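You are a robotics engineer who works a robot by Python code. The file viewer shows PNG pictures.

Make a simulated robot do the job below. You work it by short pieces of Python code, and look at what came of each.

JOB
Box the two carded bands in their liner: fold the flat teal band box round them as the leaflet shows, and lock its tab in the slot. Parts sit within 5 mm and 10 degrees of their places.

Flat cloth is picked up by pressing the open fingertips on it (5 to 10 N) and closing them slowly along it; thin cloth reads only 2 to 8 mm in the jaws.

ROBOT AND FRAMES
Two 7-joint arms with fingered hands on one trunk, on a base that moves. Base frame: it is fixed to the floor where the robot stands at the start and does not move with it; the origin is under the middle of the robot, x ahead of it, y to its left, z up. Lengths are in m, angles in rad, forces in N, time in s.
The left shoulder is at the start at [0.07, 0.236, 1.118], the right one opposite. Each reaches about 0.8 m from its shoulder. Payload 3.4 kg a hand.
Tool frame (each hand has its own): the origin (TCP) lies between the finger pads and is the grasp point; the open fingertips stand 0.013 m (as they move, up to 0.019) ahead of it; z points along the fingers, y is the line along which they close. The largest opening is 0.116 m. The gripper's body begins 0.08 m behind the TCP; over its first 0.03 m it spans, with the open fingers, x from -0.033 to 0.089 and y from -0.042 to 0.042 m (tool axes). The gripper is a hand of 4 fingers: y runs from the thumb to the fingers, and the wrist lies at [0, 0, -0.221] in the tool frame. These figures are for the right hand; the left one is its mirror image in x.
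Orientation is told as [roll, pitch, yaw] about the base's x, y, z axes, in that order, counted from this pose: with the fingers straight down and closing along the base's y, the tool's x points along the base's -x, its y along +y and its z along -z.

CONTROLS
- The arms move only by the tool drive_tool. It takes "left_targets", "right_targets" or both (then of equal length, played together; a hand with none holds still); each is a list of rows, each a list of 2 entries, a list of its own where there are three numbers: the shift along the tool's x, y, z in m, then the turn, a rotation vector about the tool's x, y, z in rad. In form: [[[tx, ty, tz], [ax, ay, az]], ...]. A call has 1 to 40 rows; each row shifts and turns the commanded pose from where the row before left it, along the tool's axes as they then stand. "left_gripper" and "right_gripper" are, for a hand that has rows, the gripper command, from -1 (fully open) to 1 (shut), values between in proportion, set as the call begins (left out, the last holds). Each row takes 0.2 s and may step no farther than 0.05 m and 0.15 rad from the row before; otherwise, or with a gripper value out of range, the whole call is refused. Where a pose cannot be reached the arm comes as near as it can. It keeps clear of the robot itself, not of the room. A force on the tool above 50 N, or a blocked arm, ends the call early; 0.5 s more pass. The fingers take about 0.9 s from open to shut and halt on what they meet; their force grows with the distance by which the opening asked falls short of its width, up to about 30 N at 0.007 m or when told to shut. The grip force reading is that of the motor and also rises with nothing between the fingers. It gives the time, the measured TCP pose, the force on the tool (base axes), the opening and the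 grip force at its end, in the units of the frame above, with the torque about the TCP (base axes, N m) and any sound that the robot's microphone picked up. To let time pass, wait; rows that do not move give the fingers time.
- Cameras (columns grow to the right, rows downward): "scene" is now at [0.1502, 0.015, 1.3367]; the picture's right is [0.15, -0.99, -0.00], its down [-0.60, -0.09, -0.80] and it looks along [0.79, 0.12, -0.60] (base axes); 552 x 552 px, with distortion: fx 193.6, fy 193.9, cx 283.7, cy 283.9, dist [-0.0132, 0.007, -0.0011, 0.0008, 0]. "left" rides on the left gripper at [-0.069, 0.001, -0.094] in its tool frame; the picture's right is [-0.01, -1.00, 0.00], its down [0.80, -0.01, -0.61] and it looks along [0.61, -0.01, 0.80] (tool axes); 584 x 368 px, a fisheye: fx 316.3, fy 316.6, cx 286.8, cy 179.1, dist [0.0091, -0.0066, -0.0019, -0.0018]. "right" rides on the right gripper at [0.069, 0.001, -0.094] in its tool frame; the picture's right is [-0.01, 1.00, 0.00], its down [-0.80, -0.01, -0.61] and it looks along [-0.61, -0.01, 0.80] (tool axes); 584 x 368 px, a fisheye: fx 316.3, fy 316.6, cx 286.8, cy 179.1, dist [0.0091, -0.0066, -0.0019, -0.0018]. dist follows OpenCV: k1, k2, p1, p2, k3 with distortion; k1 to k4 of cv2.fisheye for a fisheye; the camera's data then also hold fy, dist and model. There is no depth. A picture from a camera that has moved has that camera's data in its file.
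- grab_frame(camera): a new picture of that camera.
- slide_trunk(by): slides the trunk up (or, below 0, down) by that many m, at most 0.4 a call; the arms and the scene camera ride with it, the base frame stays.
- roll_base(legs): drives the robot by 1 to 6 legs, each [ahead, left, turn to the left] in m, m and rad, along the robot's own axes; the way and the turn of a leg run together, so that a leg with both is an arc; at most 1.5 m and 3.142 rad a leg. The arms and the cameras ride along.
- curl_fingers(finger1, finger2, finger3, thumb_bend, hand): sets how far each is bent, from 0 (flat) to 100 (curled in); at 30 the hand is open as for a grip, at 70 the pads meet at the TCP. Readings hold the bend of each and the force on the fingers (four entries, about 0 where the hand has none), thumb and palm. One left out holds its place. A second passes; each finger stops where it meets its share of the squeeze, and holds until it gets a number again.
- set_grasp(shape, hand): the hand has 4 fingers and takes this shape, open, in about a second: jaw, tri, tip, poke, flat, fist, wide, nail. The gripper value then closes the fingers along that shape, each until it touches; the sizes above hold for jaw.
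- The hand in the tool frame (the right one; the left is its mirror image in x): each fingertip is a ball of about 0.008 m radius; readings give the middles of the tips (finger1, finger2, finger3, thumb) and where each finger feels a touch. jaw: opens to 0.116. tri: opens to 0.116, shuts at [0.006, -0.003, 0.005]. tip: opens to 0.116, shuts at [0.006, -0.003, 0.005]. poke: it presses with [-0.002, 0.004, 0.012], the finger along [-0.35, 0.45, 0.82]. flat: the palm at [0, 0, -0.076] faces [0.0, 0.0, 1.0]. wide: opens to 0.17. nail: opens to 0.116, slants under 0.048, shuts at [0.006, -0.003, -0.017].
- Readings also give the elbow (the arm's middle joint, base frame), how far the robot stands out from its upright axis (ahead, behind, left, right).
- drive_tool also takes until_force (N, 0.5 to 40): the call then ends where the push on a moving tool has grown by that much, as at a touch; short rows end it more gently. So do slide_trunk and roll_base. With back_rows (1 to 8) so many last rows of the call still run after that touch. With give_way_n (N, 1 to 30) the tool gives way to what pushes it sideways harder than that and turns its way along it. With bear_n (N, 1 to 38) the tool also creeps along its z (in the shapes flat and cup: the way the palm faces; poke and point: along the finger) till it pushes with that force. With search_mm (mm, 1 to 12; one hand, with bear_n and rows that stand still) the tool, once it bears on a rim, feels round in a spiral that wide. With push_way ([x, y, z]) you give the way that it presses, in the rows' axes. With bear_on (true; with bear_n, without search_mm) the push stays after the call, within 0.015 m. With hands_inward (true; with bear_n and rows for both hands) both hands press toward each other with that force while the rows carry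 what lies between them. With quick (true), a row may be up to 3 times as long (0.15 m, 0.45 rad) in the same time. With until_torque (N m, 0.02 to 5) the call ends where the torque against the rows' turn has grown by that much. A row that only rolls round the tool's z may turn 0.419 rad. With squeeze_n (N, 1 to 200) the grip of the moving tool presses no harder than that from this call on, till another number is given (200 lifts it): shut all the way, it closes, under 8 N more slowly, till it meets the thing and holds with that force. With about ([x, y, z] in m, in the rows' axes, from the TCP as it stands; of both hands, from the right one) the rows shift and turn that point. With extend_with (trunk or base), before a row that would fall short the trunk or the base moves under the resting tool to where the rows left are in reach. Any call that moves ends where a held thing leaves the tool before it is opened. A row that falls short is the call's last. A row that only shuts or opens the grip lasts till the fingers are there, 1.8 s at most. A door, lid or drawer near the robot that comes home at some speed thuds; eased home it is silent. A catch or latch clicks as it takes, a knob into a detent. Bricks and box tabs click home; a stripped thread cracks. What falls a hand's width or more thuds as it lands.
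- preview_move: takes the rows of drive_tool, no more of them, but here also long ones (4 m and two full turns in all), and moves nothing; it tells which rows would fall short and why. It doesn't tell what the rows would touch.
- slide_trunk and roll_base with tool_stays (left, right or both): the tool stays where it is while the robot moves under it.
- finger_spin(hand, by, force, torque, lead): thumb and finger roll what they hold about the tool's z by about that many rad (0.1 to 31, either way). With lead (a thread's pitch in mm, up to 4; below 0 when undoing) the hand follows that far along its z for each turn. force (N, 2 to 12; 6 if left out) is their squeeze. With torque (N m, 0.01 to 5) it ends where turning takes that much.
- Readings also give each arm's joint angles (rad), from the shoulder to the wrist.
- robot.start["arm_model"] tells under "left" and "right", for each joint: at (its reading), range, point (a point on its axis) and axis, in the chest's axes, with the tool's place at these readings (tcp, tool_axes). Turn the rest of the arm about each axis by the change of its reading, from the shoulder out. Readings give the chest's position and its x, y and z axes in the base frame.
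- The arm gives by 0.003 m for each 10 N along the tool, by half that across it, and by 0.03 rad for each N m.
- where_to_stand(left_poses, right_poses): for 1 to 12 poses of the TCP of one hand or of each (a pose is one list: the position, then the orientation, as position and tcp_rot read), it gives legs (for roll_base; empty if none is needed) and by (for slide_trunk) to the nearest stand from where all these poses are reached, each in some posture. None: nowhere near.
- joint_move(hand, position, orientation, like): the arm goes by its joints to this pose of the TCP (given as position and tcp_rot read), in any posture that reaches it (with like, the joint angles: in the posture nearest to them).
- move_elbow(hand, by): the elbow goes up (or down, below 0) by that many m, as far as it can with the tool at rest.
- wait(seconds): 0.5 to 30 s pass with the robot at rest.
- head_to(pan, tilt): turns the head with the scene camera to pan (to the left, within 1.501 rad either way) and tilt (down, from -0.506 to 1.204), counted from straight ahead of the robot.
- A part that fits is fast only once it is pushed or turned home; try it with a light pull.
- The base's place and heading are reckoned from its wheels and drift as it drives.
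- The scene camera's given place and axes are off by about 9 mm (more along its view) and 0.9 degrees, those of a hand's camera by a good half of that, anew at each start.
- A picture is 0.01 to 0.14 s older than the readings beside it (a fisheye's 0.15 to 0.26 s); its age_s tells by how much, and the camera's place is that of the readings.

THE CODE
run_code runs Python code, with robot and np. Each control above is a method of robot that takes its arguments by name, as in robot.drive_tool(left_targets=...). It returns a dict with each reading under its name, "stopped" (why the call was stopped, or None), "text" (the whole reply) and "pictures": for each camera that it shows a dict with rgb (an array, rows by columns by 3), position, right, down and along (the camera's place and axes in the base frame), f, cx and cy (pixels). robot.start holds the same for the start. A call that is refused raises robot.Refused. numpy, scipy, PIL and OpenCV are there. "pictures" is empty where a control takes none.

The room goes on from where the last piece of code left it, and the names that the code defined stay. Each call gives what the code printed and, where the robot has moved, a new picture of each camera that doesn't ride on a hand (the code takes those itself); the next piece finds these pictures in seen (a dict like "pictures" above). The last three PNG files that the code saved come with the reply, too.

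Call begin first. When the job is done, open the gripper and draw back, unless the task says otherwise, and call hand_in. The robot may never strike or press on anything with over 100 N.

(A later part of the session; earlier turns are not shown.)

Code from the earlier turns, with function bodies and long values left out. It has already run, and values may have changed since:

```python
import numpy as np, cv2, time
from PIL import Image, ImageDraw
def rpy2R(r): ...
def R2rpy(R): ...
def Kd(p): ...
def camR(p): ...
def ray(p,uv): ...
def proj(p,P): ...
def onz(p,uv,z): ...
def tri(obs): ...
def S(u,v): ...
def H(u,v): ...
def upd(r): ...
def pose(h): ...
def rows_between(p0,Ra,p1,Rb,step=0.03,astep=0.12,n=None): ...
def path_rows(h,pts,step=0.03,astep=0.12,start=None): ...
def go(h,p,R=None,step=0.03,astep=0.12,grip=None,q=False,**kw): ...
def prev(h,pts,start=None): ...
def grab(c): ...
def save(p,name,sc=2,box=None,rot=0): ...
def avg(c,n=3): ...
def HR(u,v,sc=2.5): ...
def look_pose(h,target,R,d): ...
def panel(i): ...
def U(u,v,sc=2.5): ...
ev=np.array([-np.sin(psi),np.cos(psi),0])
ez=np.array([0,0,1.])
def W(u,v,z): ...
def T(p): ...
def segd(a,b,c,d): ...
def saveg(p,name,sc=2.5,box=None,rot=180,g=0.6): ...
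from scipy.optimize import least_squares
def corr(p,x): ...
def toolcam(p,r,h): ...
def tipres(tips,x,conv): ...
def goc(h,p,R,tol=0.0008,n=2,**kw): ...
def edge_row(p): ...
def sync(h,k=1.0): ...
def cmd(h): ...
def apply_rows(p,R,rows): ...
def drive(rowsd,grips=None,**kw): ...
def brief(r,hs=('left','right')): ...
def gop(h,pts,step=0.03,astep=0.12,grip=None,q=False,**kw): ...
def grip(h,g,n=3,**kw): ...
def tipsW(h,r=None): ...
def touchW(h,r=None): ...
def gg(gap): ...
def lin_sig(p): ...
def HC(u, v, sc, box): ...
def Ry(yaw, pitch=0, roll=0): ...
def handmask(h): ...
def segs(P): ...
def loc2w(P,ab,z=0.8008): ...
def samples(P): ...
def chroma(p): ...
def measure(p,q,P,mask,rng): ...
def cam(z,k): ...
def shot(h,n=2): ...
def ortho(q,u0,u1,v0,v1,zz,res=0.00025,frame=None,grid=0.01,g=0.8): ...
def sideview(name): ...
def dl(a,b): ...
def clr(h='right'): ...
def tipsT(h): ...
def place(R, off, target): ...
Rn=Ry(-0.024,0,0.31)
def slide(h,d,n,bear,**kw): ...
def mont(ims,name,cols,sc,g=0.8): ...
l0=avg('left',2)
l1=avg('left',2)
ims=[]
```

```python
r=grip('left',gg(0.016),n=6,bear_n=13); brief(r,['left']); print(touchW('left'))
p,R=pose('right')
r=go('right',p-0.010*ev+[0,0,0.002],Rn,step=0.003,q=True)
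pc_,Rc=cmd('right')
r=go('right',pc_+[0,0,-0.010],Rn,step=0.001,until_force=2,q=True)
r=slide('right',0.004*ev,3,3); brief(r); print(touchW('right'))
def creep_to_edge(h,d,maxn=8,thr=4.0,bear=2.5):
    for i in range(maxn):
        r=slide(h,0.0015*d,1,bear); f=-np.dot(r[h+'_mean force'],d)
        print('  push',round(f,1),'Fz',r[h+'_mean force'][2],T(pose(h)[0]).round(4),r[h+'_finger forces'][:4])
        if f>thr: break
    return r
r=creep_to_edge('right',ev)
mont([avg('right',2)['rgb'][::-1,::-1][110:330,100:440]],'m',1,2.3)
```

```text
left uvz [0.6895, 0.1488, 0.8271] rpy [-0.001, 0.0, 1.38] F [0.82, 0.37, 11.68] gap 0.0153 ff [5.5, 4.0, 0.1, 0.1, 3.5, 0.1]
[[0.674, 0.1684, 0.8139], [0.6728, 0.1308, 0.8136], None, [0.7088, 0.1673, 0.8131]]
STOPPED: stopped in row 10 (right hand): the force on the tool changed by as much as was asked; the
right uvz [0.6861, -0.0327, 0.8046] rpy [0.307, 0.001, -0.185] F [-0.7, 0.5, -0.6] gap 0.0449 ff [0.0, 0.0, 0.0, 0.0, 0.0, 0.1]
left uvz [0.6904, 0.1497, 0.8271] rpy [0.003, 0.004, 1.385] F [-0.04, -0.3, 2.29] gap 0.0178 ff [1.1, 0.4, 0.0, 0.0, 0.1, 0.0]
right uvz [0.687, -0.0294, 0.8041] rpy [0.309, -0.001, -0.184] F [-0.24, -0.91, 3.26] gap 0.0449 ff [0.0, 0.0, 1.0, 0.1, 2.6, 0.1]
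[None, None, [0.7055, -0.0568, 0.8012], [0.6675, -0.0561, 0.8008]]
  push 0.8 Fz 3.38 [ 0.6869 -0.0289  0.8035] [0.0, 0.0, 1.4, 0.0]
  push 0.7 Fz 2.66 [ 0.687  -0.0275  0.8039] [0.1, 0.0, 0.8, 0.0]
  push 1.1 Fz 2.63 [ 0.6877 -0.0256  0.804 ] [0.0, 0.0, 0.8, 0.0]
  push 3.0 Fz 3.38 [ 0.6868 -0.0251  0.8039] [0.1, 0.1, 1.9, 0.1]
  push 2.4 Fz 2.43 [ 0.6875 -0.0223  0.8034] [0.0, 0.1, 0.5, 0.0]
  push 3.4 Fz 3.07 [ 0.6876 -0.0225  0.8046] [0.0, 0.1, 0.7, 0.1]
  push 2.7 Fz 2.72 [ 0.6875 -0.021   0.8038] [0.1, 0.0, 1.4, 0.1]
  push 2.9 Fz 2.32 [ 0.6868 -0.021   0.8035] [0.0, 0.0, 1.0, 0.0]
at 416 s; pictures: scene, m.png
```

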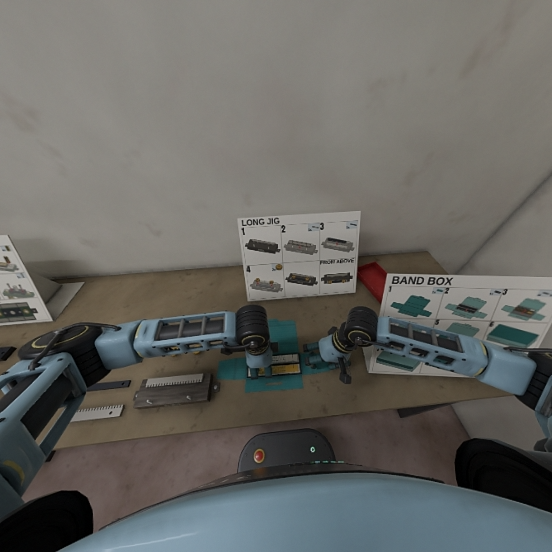

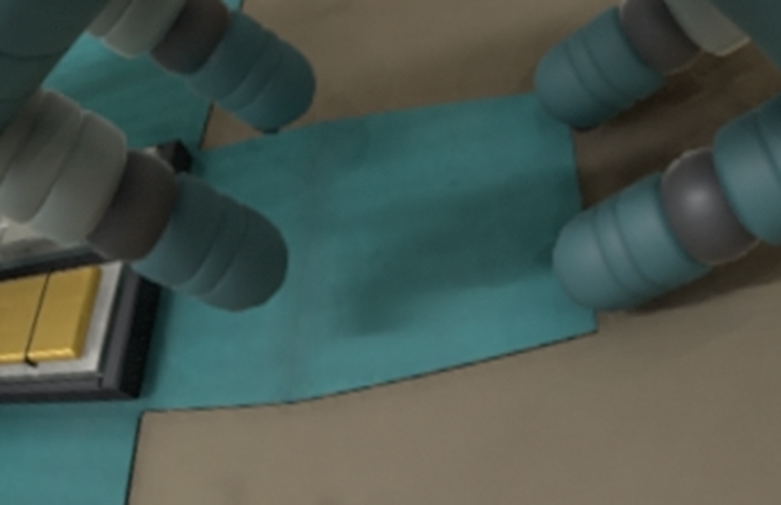

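```python
r=grip('left',gg(0.016),n=7,bear_n=14,bear_on=True); brief(r); print(touchW('left'),touchW('right'))
r=creep_to_edge('right',ev,maxn=3,thr=3.5,bear=2)
def lift_edge(h,d,dz,n,bear):
    p,R=cmd(h); d=np.array(d); up=np.cross(np.cross(d,ez),d); up/=np.linalg.norm(up)
    return drive({h:[[(R.T@up*dz/n).tolist(),[0,0,0]]]*n},bear_n=bear,push_way=(R.T@d).tolist())
ims=[]
for k in range(2):
    r=lift_edge('right',ev,0.004,6,4); brief(r); print(touchW('right'))
    ims.append(avg('right',2)['rgb'][::-1,::-1][110:330,100:440])
mont(ims,'m',2,2.3)
```

```text
left uvz [0.6905, 0.1493, 0.8269] rpy [0.0, -0.001, 1.385] F [0.14, 0.96, 11.91] gap 0.0168 ff [7.0, 0.1, 2.7, 0.0, 2.1, 0.1]
right uvz [0.6867, -0.0208, 0.8036] rpy [0.311, 0.0, -0.185] F [0.11, -2.82, 2.54] gap 0.0452 ff [0.1, 0.1, 0.8, 0.1, 3.8, 0.0]
[[0.6741, 0.1676, 0.8132], None, [0.7081, 0.1303, 0.8131], [0.7078, 0.1676, 0.814]] [None, None, [0.7046, -0.0481, 0.7994], [0.6672, -0.0474, 0.8003]]
  push 4.9 Fz 2.8 [ 0.6863 -0.0184  0.8045] [0.0, 0.0, 3.2, 0.0]
left uvz [0.6904, 0.1494, 0.8269] rpy [0.001, -0.002, 1.384] F [-0.8, 1.3, 14.6] gap 0.0161 ff [5.2, 1.6, 0.4, 0.0, 6.8, 0.0]
right uvz [0.6861, -0.0186, 0.8067] rpy [0.31, -0.002, -0.186] F [-0.6, -3.6, -0.2] gap 0.0448 ff [0.0, 0.1, 1.6, 0.1, 2.3, 0.1]
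[None, None, [0.7045, -0.0463, 0.8042], [0.6669, -0.046, 0.8047]]
left uvz [0.6904, 0.1493, 0.827] rpy [-0.001, 0.004, 1.384] F [0.0, 1.8, 14.7] gap 0.016 ff [2.3, 4.4, 4.4, 0.0, 2.9, 0.0]
right uvz [0.6869, -0.0174, 0.8103] rpy [0.31, -0.002, -0.186] F [-0.2, -3.9, -0.7] gap 0.0459 ff [0.0, 0.0, 1.0, 0.1, 2.2, 0.1]
[None, None, [0.7048, -0.0449, 0.8069], [0.6678, -0.0436, 0.8064]]
at 423 s; pictures: scene, m.png
```

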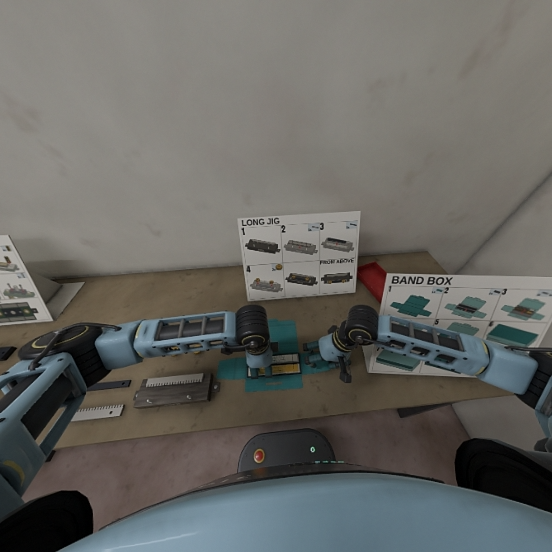

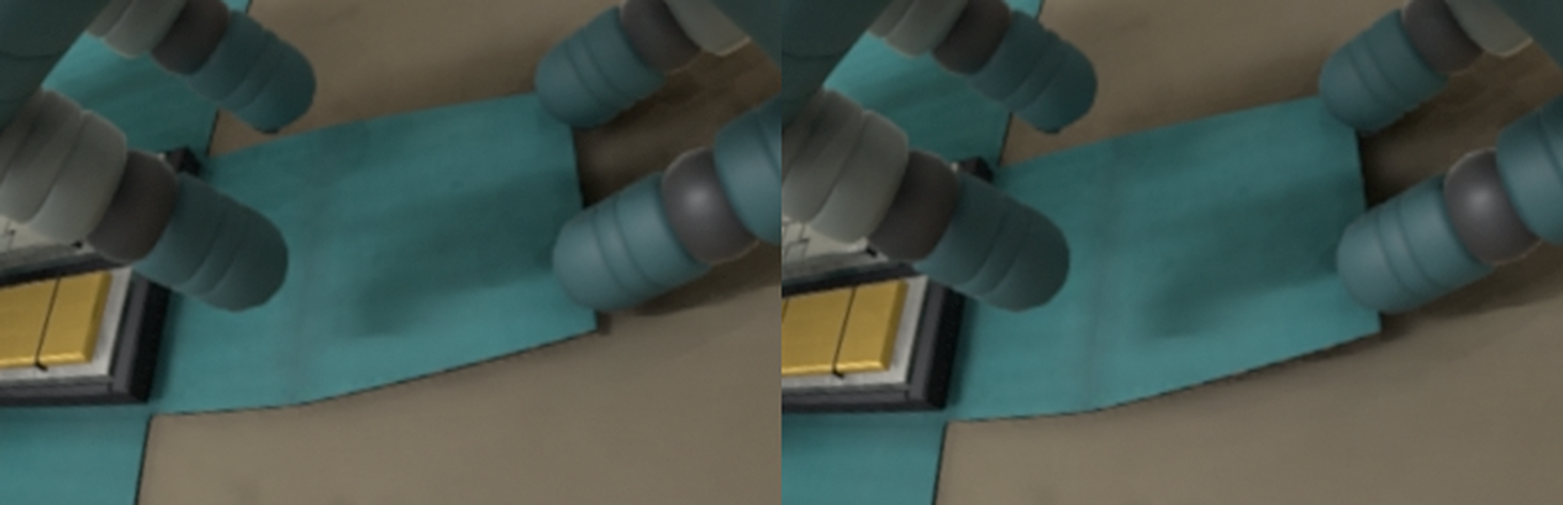

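```python
ims=[]
def meantouch(h):
    t=[x for x in touchW(h) if x]; return np.mean(t,0) if t else None
for k in range(4):
    t=meantouch('right')
    if t is None: print('lost'); break
    th=np.arcsin((t[2]-0.8005)/0.052)+0.06
    d=ev*np.cos(th)-ez*np.sin(th)
    r=lift_edge('right',d,0.0065,7,2.5); print(round(np.degrees(th)),r['right_contact_force'],touchW('right'))
    ims.append(avg('right',2)['rgb'][::-1,::-1][110:350,80:440])
mont(ims,'m',2,2.1)
```

```text
10 [-1.8, -2.7, -0.1] [None, None, [0.7038, -0.0452, 0.8135], [0.6668, -0.0445, 0.8128]]
18 [-0.7, -3.5, 0.2] [None, None, [0.7038, -0.0431, 0.8195], [0.6667, -0.042, 0.8194]]
25 [0.3, -3.3, 0.4] [None, None, [0.7039, -0.0391, 0.828], [0.6671, -0.038, 0.8287]]
36 [0.0, -0.8, -0.2] []
at 431 s; pictures: scene, m.png
```

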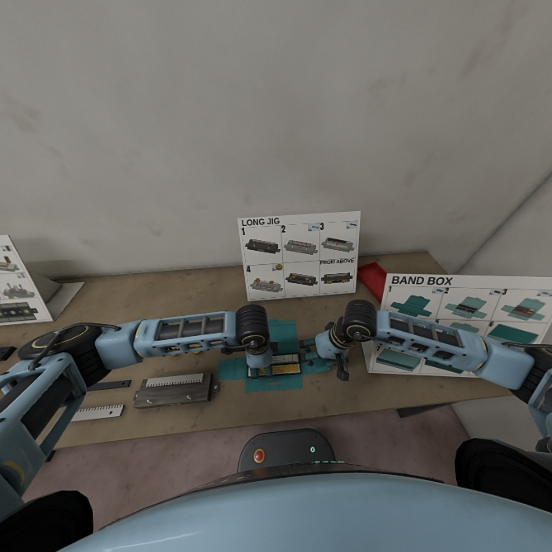

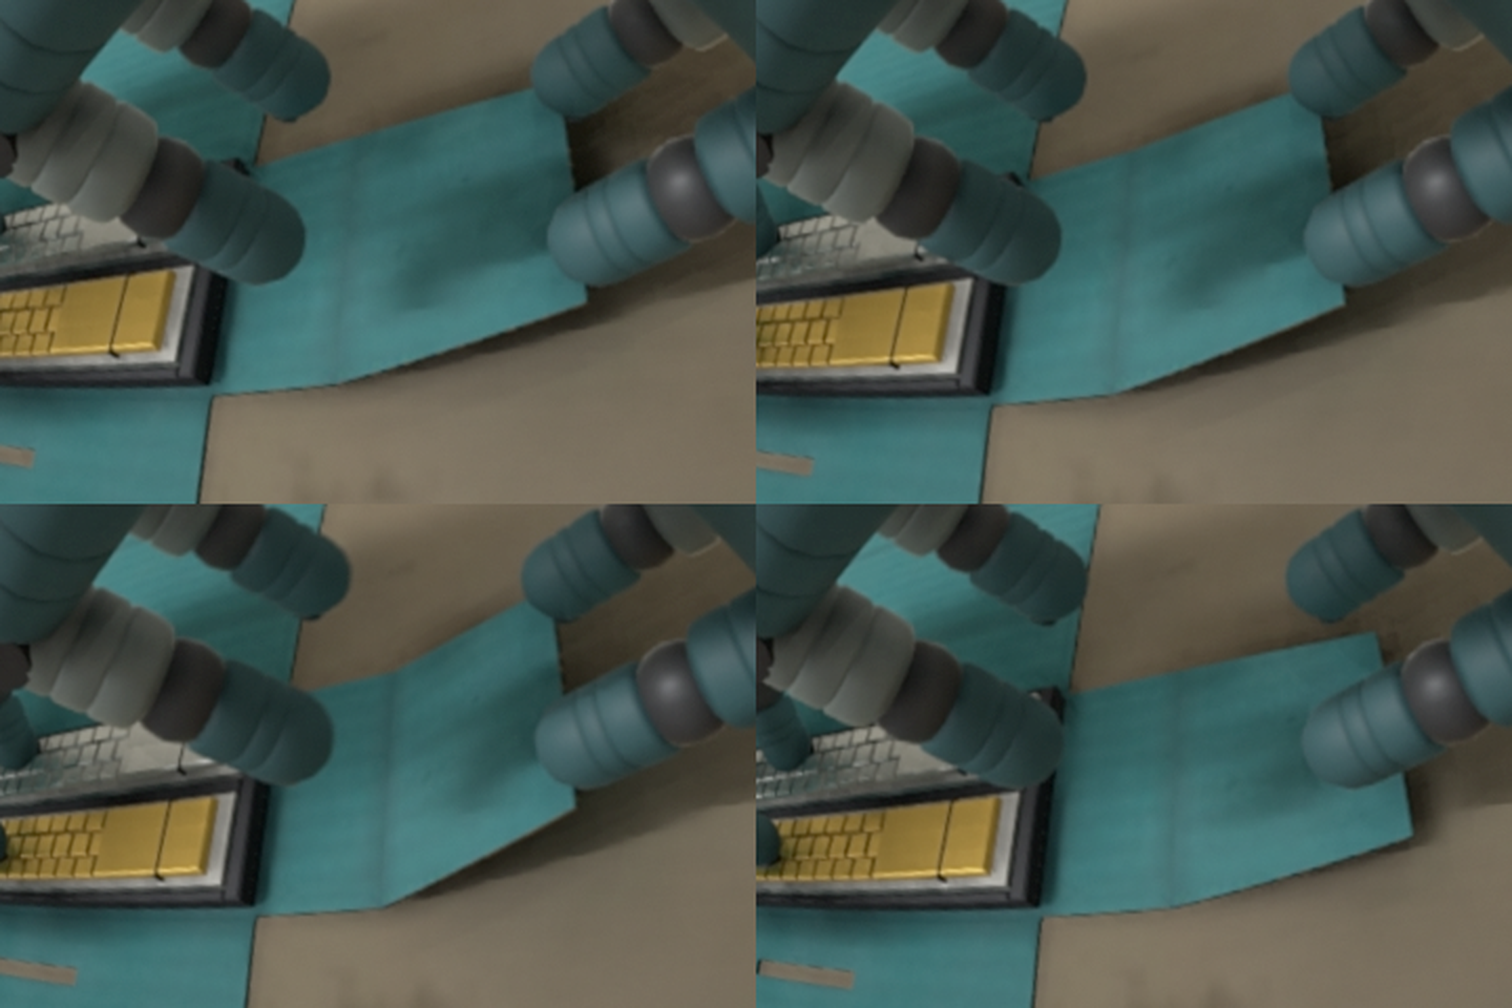

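```python
src4=r'''
BX=dict(cu=0.6885,cv=0.120,yaw=-0.024,rw=0,rd=0,lw=0,ld=0,fw=0,bw=0,lid=0,lip=0,tab=0)
DM=dict(L=0.082,Wf=0.032,H=0.035,He=0.034,D=0.052,lid=0.067,lip=0.019,tab=0.010)
def boxpts(B):
    L,Wf,H,He,D=[DM[k] for k in ['L','Wf','H','He','D']]; rad=np.radians; P={}
    for s,n in ((-1,'r'),(1,'l')):
        a1=rad(B[n+'w']); a2=a1+rad(B[n+'d'])
        b1,z1=L+He*np.cos(a1),He*np.sin(a1); b2,z2=b1+D*np.cos(a2),z1+D*np.sin(a2)
        for t,m in ((-1,'f'),(1,'b')):
            P[n+m+'0']=(t*Wf,s*L,0); P[n+m+'1']=(t*Wf,s*b1,z1); P[n+m+'2']=(t*0.0255,s*b2,z2)
        a=rad(B['fw']); P[n+'F']=(-Wf-H*np.cos(a),s*L,H*np.sin(a))
        for k,hh in (('s0',0.016),('s1',0.021)): P[n+k]=(-Wf-hh*np.cos(a),s*0.0235,hh*np.sin(a))
        a=rad(B['bw']); x,z=Wf+H*np.cos(a),H*np.sin(a); P[n+'B1']=(x,s*L,z)
        a+=rad(B['lid']); x+=DM['lid']*np.cos(a); z+=DM['lid']*np.sin(a); P[n+'B2']=(x,s*L,z)
        a+=rad(B['lip']); P[n+'B3']=(x+0.011*np.cos(a),s*L,z+0.011*np.sin(a)); x+=DM['lip']*np.cos(a); z+=DM['lip']*np.sin(a); P[n+'B4']=(x,s*0.074,z); P[n+'T0']=(x,s*0.022,z)
        a+=rad(B['tab']); x+=DM['tab']*np.cos(a); z+=DM['tab']*np.sin(a); P[n+'T1']=(x,s*0.018,z)
    c,s=np.cos(B['yaw']),np.sin(B['yaw'])
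    return {k:W(B['cu']+c*a-s*b,B['cv']+s*a+c*b,0.8008+z) for k,(a,b,z) in P.items()}
EDG=[]
for n in 'rl':
    EDG+=[(n+'f0',n+'b0'),(n+'f1',n+'b1'),(n+'f2',n+'b2'),(n+'f0',n+'f1'),(n+'f1',n+'f2'),(n+'b0',n+'b1'),(n+'b1',n+'b2'),(n+'f0',n+'F'),(n+'s0',n+'s1'),(n+'b0',n+'B1'),(n+'B1',n+'B2'),(n+'B2',n+'B3'),(n+'B3',n+'B4'),(n+'T0',n+'T1')]
EDG+=[('r'+k,'l'+k) for k in ['f0','b0','F','s0','s1','B1','B2','B4','T1']]
def overlay(q,name,B=None,sc=2.5,g=0.8,rot=True,box=None):
    P=boxpts(B or BX); a=(255*(q['rgb']/255.)**g).astype(np.uint8); h,w=a.shape[:2]
    if rot: a=a[::-1,::-1]
    im=Image.fromarray(a).resize((int(w*sc),int(h*sc)),Image.LANCZOS); d=ImageDraw.Draw(im,'RGBA')
    for k1,k2 in EDG:
        uv=proj(q,P[k1]+np.linspace(0,1,12)[:,None]*(P[k2]-P[k1]))
        if rot: uv=np.array([w-1,h-1])-uv
        d.line([tuple(x) for x in (uv+.5)*sc-.5],fill=(255,60,60,150),width=1)
    if box: im=im.crop(box)
    im.save(name+'.png')
def fitbox(obs,free,B=None):
    B=dict(B or BX); sc={k:(0.001 if k in('cu','cv') else 0.01 if k=='yaw' else 1.) for k in free}
    def f(x):
        C=dict(B); C.update({k:v for k,v in zip(free,x)}); P=boxpts(C)
        return np.concatenate([proj(q,P[k])[0]-np.array(uv) for q,k,uv in obs])
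    s=least_squares(f,[B[k] for k in free],x_scale=[sc[k] for k in free])
    B.update({k:float(v) for k,v in zip(free,s.x)}); print({k:round(B[k],4) for k in free},'res',np.round(s.fun,1)); return B
'''
open('h4.py','w').write(src4); exec(src4)
qr=shot('right',3)
def M4(u,v): return (583-(80+(u-756+.5)/2.1-.5),367-(110+(v-504+.5)/2.1-.5))
BX=fitbox([(qr,'rf0',M4(1015,917)),(qr,'rf1',M4(1172,907)),(qr,'rf2',M4(1412,836)),(qr,'rb2',M4(1375,632)),(qr,'rb1',M4(1181,669)),(qr,'rs0',M4(855,971))],['cu','cv','yaw','rd'])
overlay(qr,'right')
```

```text
{'cu': 0.6893, 'cv': 0.1211, 'yaw': -0.0337, 'rd': 8.3608} res [-9.3  0.8  1.2 -0.8  2.5 -0.6  1.1 -1.   1.4 -0.7  1.5  1. ]
at 431 s; pictures: right.png
```

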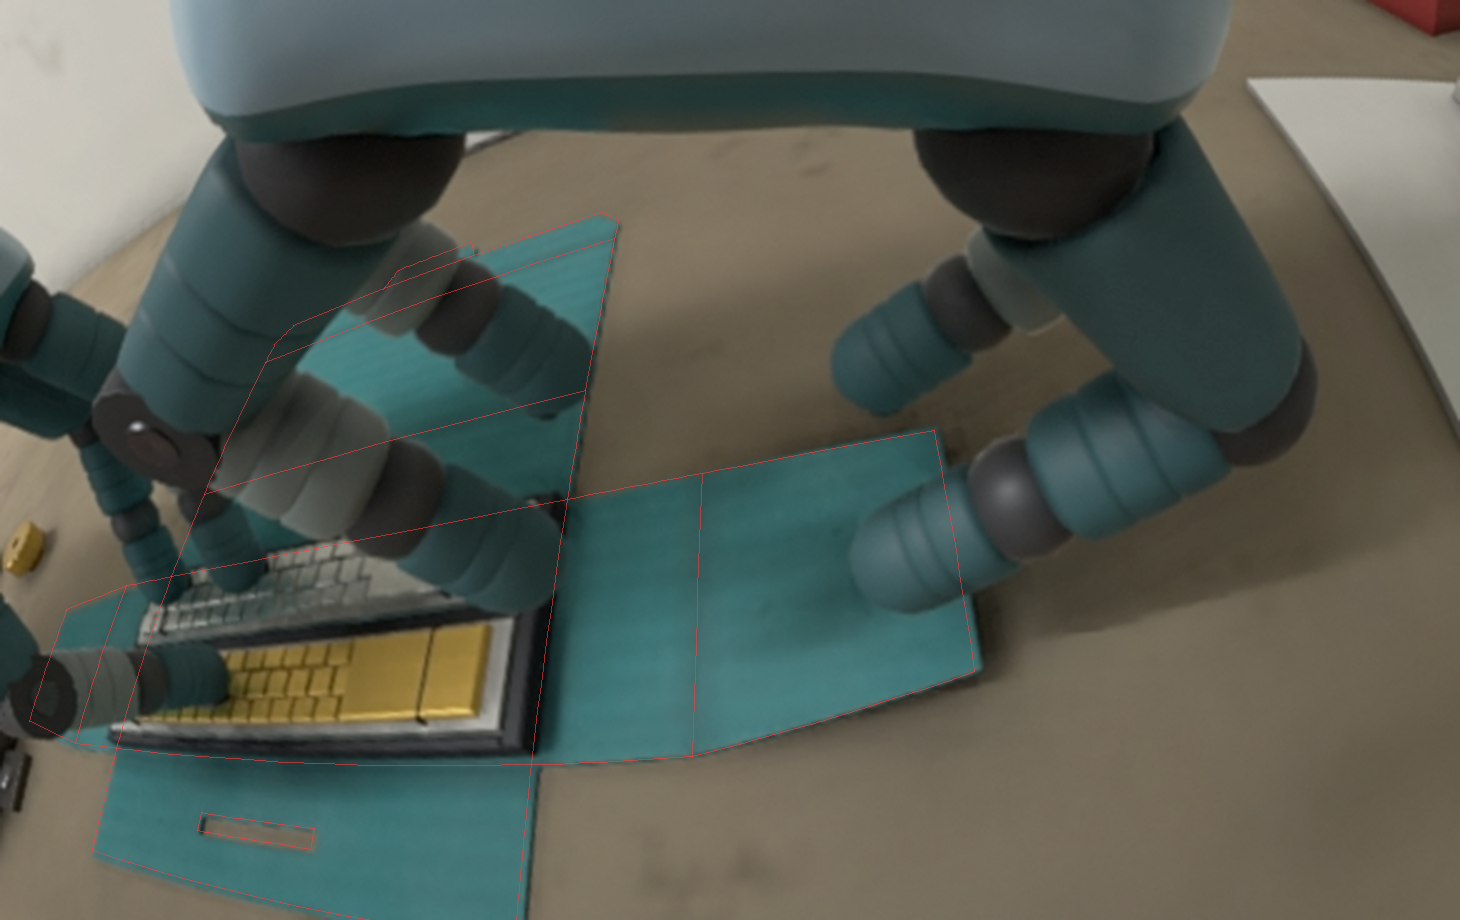

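```python
off=tipsT('right')[2:].mean(0)
r=gop('right',[(place(Rn,off,W(0.686,-0.066,0.835)),Rn),(place(Rn,off,W(0.686,-0.066,0.8095)),Rn)],step=0.006); print(tipsW('right').round(4))
r=go('right',place(Rn,off,W(0.686,-0.050,0.8095)),Rn,step=0.001,until_force=1.5); print(touchW('right'))
r=drive({'right':[[[0,0,0],[0,0,0]]]*4},bear_n=2,push_way=(Rn.T@ev).tolist()); brief(r,['right']); print(touchW('right'))
ims=[]
for k in range(7):
    t=meantouch('right')
    if t is None: print('lost'); break
    th=np.arctan2(t[2]-0.8005,0.005-t[1])+0.07
    if th>1.1: break
    d=ev*np.cos(th)-ez*np.sin(th)
    d2=ev*np.cos(th*0.6)-ez*np.sin(th*0.6)
    p,R=cmd('right'); up=ev*np.sin(th)+ez*np.cos(th)
    r=drive({'right':[[(R.T@up*0.0075/5).tolist(),[0,0,0]]]*5},bear_n=1.5,push_way=(R.T@d).tolist()); print(round(np.degrees(th)),r['right_contact_force'],r['right_finger forces'][2:5],touchW('right'))
    ims.append(avg('right',1)['rgb'][::-1,::-1][110:368,80:440])
mont(ims,'m',4,1.1)
```

```text
right uvz [0.6869, -0.0353, 0.8033] rpy [0.314, -0.002, -0.182] F [0.3, -0.2, 1.0] gap 0.0441 ff [0.0, 0.0, 0.1, 0.1, 0.1, 0.0]
[[ 0.6674 -0.0138  0.8259]
 [ 0.7063 -0.014   0.8255]
 [ 0.7054 -0.0659  0.8095]
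 [ 0.6671 -0.066   0.8091]]
STOPPED: stopped in row 15 (right hand): the force on the tool changed by as much as was asked; the
right uvz [0.6881, -0.021, 0.8039] rpy [0.313, -0.002, -0.187] F [0.9, -0.4, 1.5] gap 0.0452 ff [0.1, 0.1, 0.2, 0.0, 1.1, 0.0]
[None, None, None, [0.6686, -0.0475, 0.8018]]
right uvz [0.6866, -0.0219, 0.8043] rpy [0.313, -0.002, -0.185] F [0.36, -1.56, 1.16] gap 0.0455 ff [0.0, 0.1, 1.5, 0.1, 1.6, 0.1]
[None, None, [0.7037, -0.0481, 0.8038], [0.6669, -0.0478, 0.804]]
8 [0.1, -1.2, 0.0] [0.6, 0.0, 0.3] [None, None, [0.7049, -0.0452, 0.8157], [0.666, -0.0445, 0.8159]]
21 [-0.2, -1.3, -0.9] [0.8, 0.0, 0.5] [None, None, [0.7074, -0.0425, 0.8218], [0.6684, -0.0414, 0.8216]]
28 [0.4, -2.2, 1.2] [1.1, 0.0, 1.1] [None, None, [0.7064, -0.0397, 0.8291], [0.6688, -0.0392, 0.8301]]
37 [-0.8, -1.5, 0.5] [0.5, 0.1, 0.7] [None, None, [0.7061, -0.0342, 0.8372], [0.6682, -0.0337, 0.8375]]
47 [-0.6, -1.3, -0.3] [0.2, 0.0, 0.2] []
lost
at 447 s; pictures: scene, m.png
```

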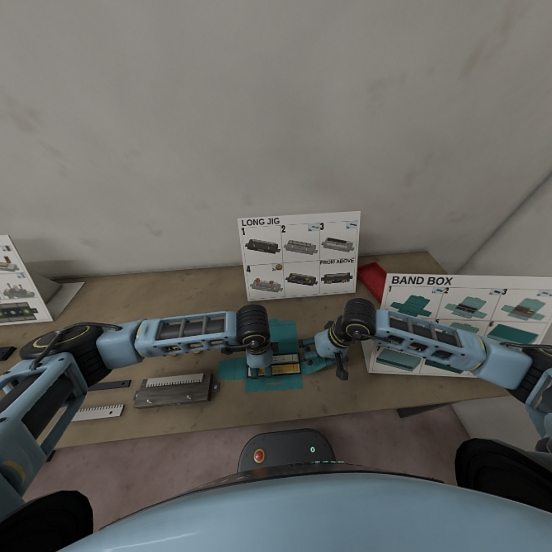

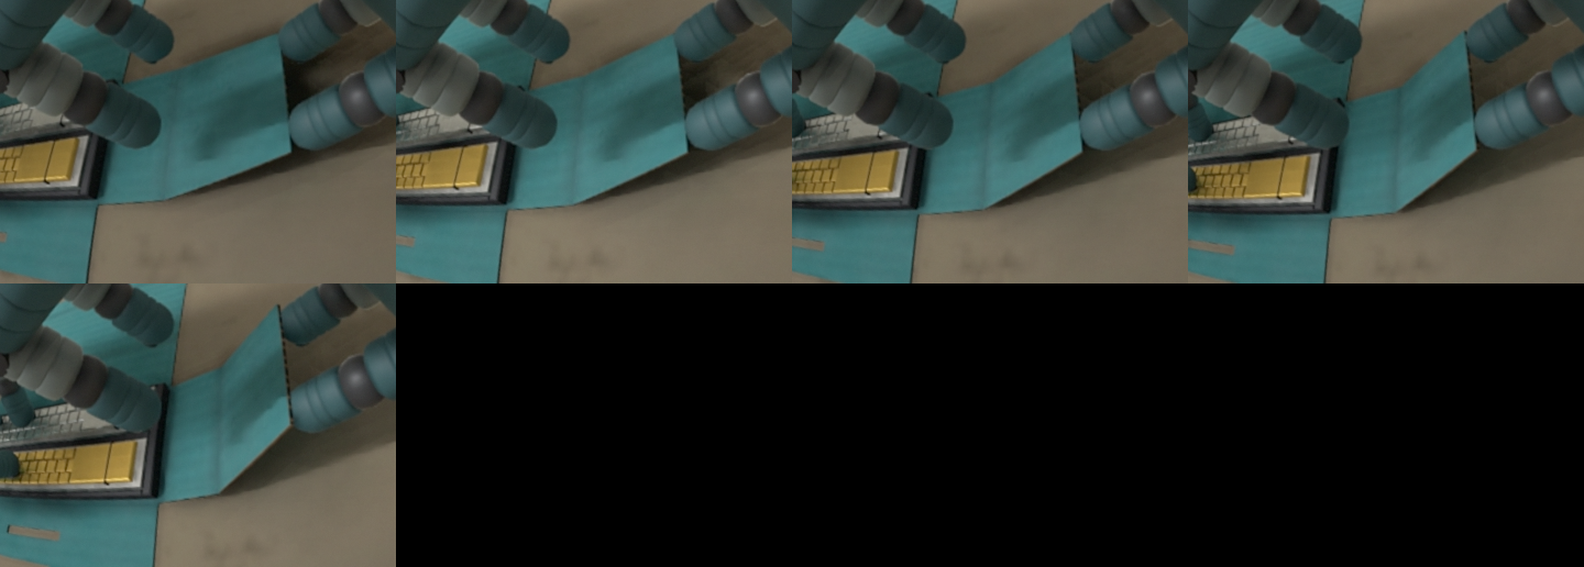

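```python
qr=shot('right',3); print(tipsW('right').round(4)); overlay(qr,'right',dict(BX,rd=45,rw=10))
```

```text
[[ 0.6686  0.0173  0.857 ]
 [ 0.7075  0.017   0.8566]
 [ 0.7076 -0.0362  0.8406]
 [ 0.6677 -0.0349  0.8398]]
at 447 s; pictures: right.png
```

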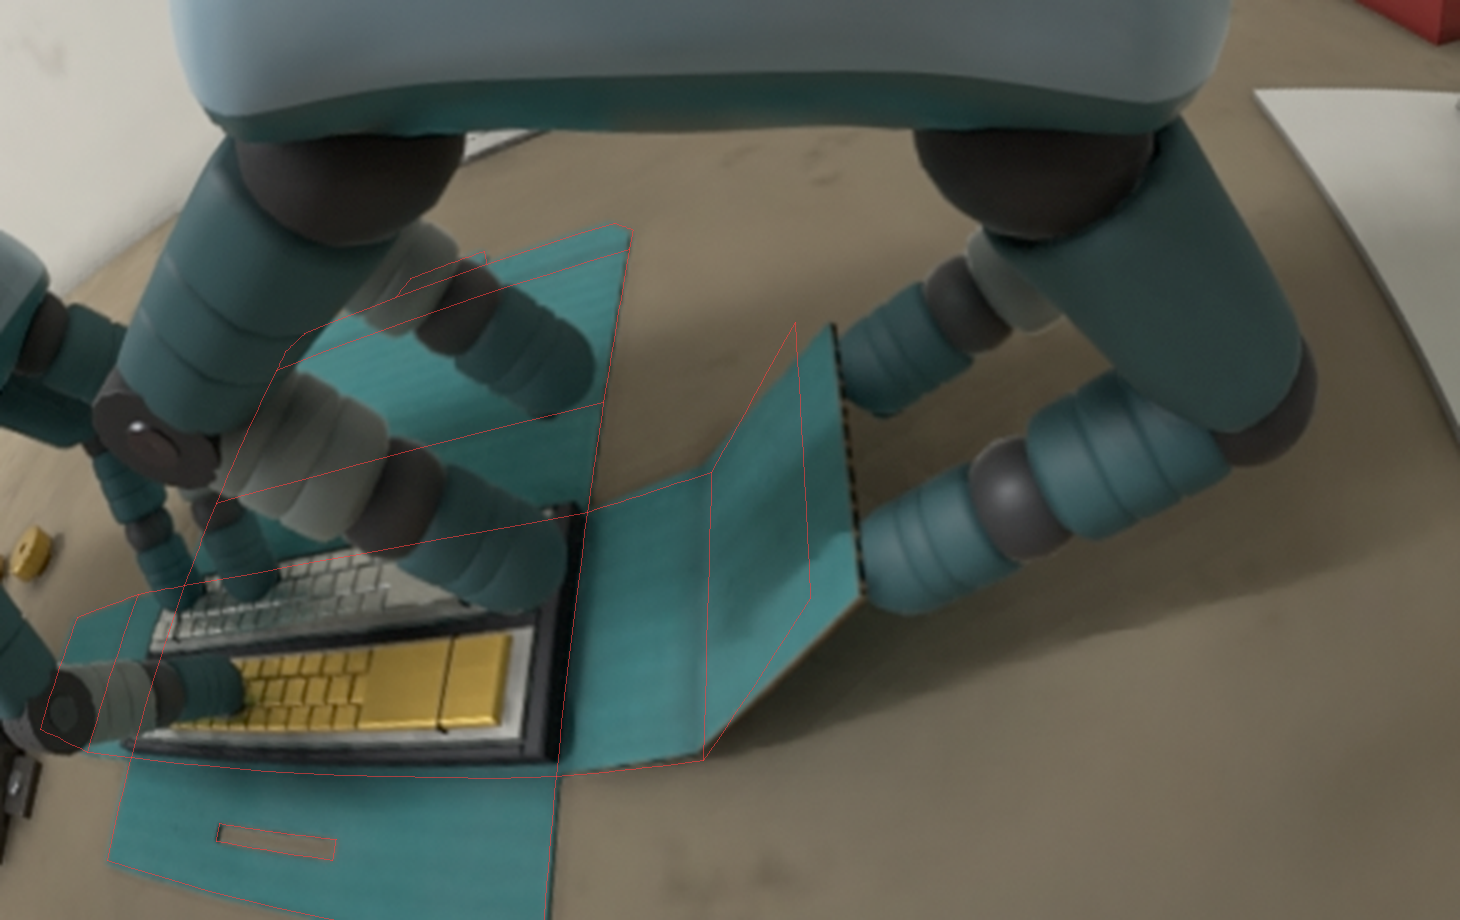

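```python
BX=fitbox([(qr,'rf0',HR(562,777)),(qr,'rf1',HR(701,749)),(qr,'rf2',HR(864,596)),(qr,'rb2',HR(833,324)),(qr,'rb1',HR(706,463)),(qr,'rs0',HR(335,839)),(qr,'lF',HR(108,863))],['cu','cv','yaw','rd','rw'])
def BW(a,b,z,B=None):
    B=B or BX; c,s=np.cos(B['yaw']),np.sin(B['yaw']); return W(B['cu']+c*a-s*b,B['cv']+s*a+c*b,0.8008+z)
def toB(p,B=None):
    B=B or BX; t=T(p); c,s=np.cos(B['yaw']),np.sin(B['yaw']); du,dv=t[0]-B['cu'],t[1]-B['cv']; return np.array([c*du+s*dv,-s*du+c*dv,t[2]-0.8008])
def wallpt(al,s=0.027,rb=0.0085):
    a=np.radians(al); return s*np.cos(a)+rb*np.sin(a), s*np.sin(a)-rb*np.cos(a)   # outward, up
def endpose(side,out,up,R,off): return (place(R,off,BW(0,side*(0.082+out),up)),R)
ims=[]
for seq in [[(0.058,0.028),(0.045,0.02)],[(0.027,0.014),wallpt(55)],[wallpt(65),wallpt(78)],[wallpt(90)]]:
    r=gop('right',[endpose(-1,o,u_,Rn,off) for o,u_ in seq],step=0.003,until_force=4)
    ims.append(avg('right',1)['rgb'][::-1,::-1][40:368,40:440])
    if r['stopped']: break
mont(ims,'m',2,1.8); print(touchW('right'))
```

```text
{'cu': 0.6891, 'cv': 0.1209, 'yaw': -0.0254, 'rd': 32.2001, 'rw': 13.7352} res [ 1.2  1.   0.4 -1.5 -0.   0.7 -0.3  0.3 -0.3 -0.4 -1.2 -0.4 -0.2  0. ]
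right uvz [0.6867, 0.025, 0.8169] rpy [0.306, -0.001, -0.185] F [-0.8, -0.8, -0.8] gap 0.0444 ff [0.0, 0.1, 0.4, 0.0, 0.5, 0.0]
STOPPED: stopped in row 6 (right hand): the force on the tool changed by as much as was asked; the 
right uvz [0.687, 0.0313, 0.8128] rpy [0.304, -0.002, -0.185] F [-1.2, -1.7, 0.3] gap 0.0447 ff [0.0, 0.0, 2.0, 0.0, 2.3, 0.0]
[None, None, [0.7045, -0.0214, 0.8599], [0.6666, -0.0208, 0.8596]]
at 452 s; pictures: scene, m.png
```

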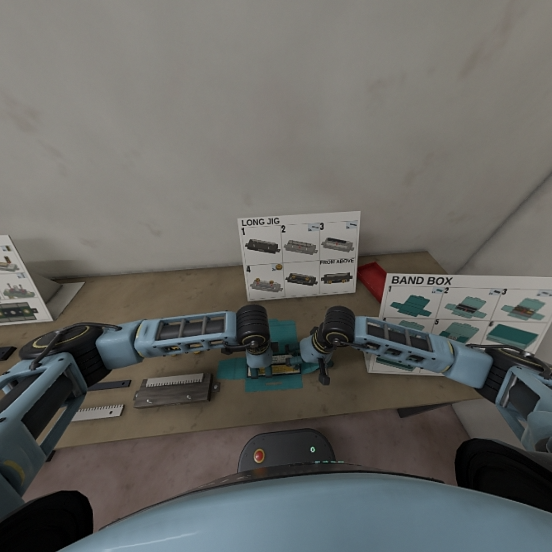

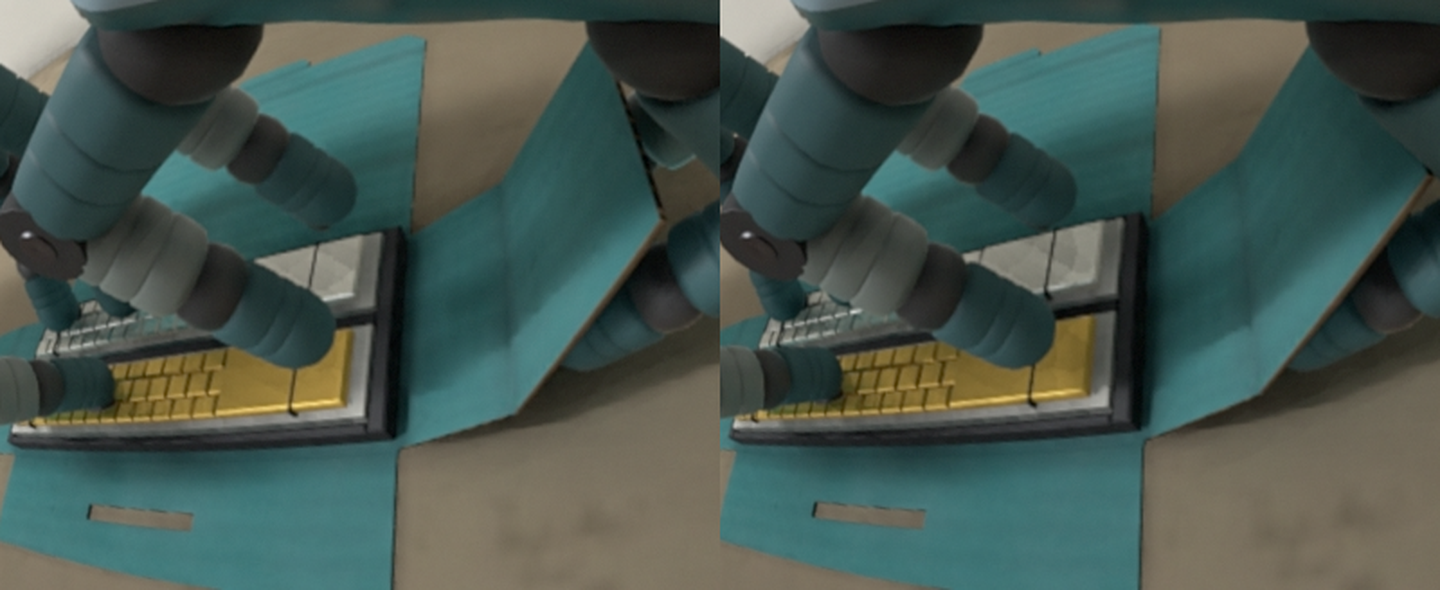

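```python
ims=[]
for seq in [[(0.040,0.023),(0.03,0.025)],[(0.02,0.026)],[(0.013,0.027)],[wallpt(90)]]:
    r=gop('right',[endpose(-1,o,u_,Rn,off) for o,u_ in seq],step=0.003,until_force=4)
    ims.append(avg('right',1)['rgb'][::-1,::-1][40:368,40:440])
    if r['stopped']: break
mont(ims,'m',2,1.8); print(touchW('right')); brief(r,['left'])
```

```text
right uvz [0.6868, 0.0392, 0.8193] rpy [0.316, -0.004, -0.175] F [-1.0, -1.8, 0.6] gap 0.0463 ff [0.0, 0.0, 0.7, 0.0, 0.4, 0.0]
right uvz [0.6858, 0.0504, 0.8215] rpy [0.316, -0.004, -0.175] F [-0.4, -1.5, -0.7] gap 0.0443 ff [0.0, 0.0, 0.4, 0.0, 0.4, 0.0]
right uvz [0.6874, 0.0577, 0.82] rpy [0.314, 0.004, -0.183] F [0.4, -1.3, 0.1] gap 0.0441 ff [0.1, 0.0, 0.4, 0.1, 0.4, 0.0]
right uvz [0.6879, 0.0615, 0.823] rpy [0.316, 0.004, -0.181] F [-0.7, -1.7, -0.8] gap 0.0447 ff [0.0, 0.0, 0.6, 0.0, 0.5, 0.0]
[None, None, [0.7068, 0.037, 0.8275], [0.669, 0.0376, 0.829]]
left uvz [0.6899, 0.1495, 0.8265] rpy [0.001, 0.003, 1.383] F [-0.6, 1.4, 14.9] gap 0.0166 ff [5.0, 2.8, 5.6, 0.1, 1.3, 0.0]
at 458 s; pictures: scene, m.png
```

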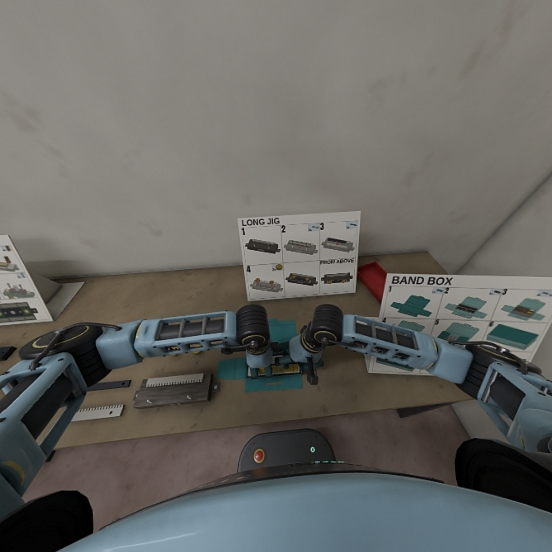

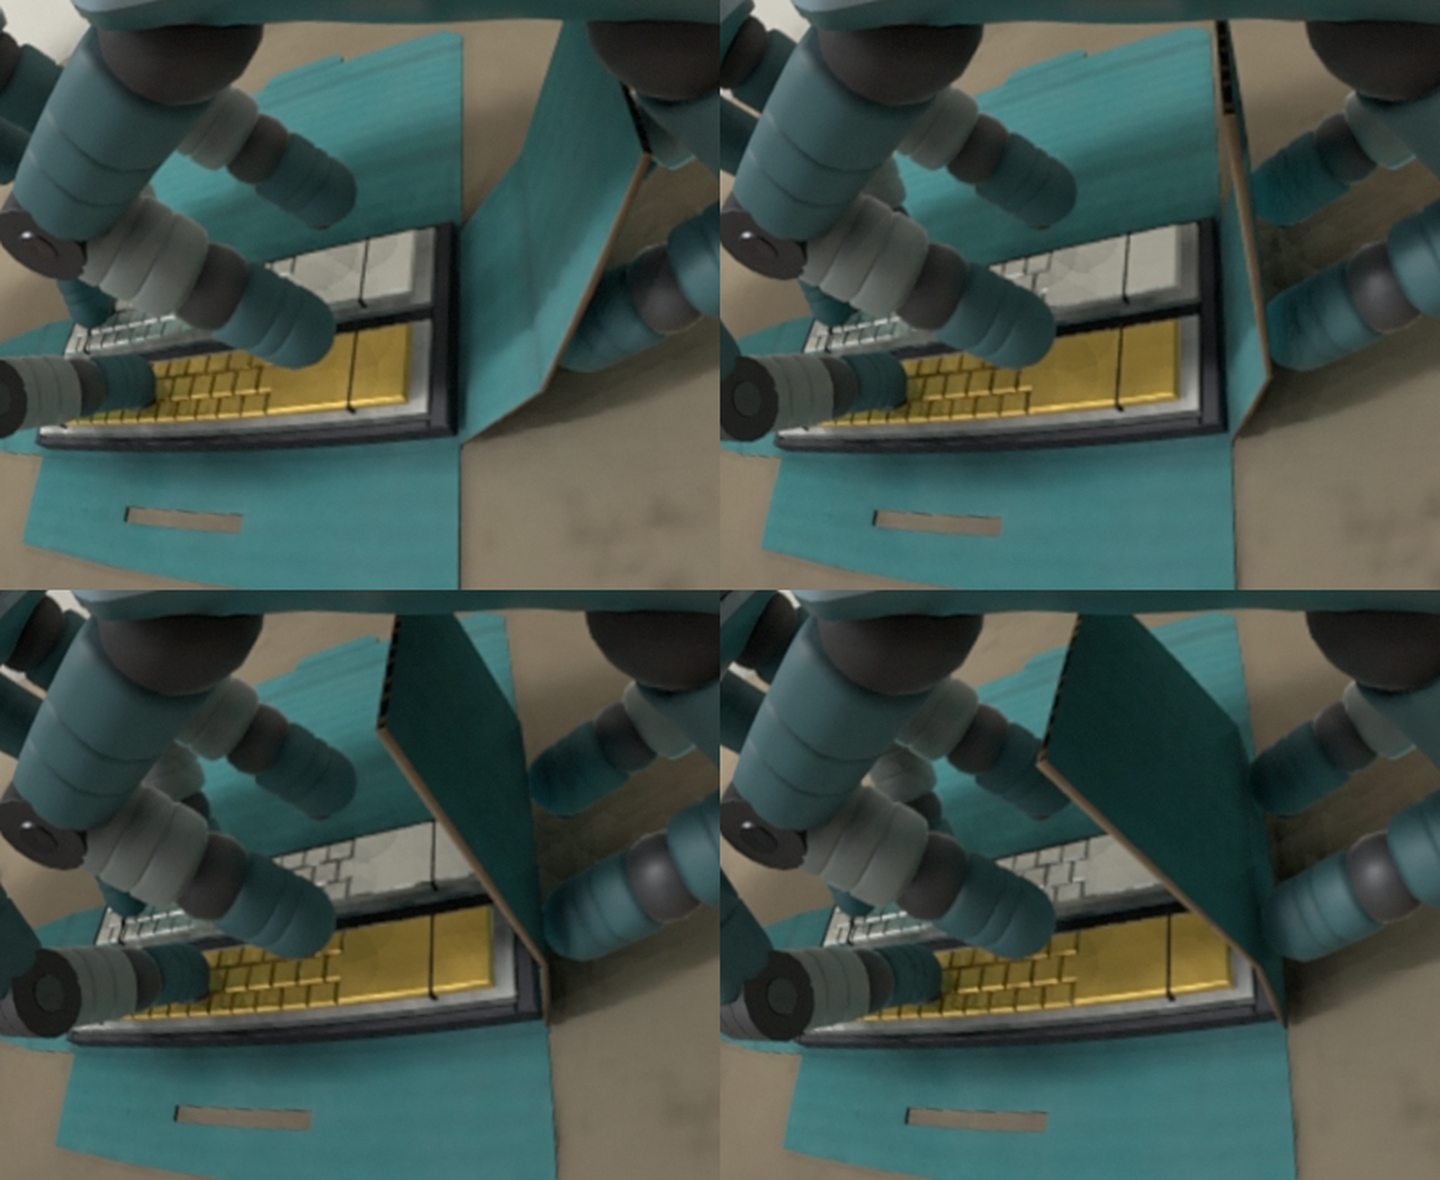

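```python
q90=shot('right',2); overlay(q90,'right',dict(BX,rw=90,rd=25))
r=gop('right',[endpose(-1,0.028,0.026,Rn,off)],step=0.004); r=upd(robot.wait(seconds=1)); print(touchW('right'))
qr=shot('right',2); overlay(qr,'right2',dict(BX,rw=65,rd=25))
```

```text
right uvz [0.686, 0.0415, 0.8215] rpy [0.316, 0.004, -0.181] F [0.2, 0.0, 0.4] gap 0.0441 ff [0.1, 0.1, 0.0, 0.0, 0.1, 0.0]
[]
at 460 s; pictures: scene, right.png, right2.png
```

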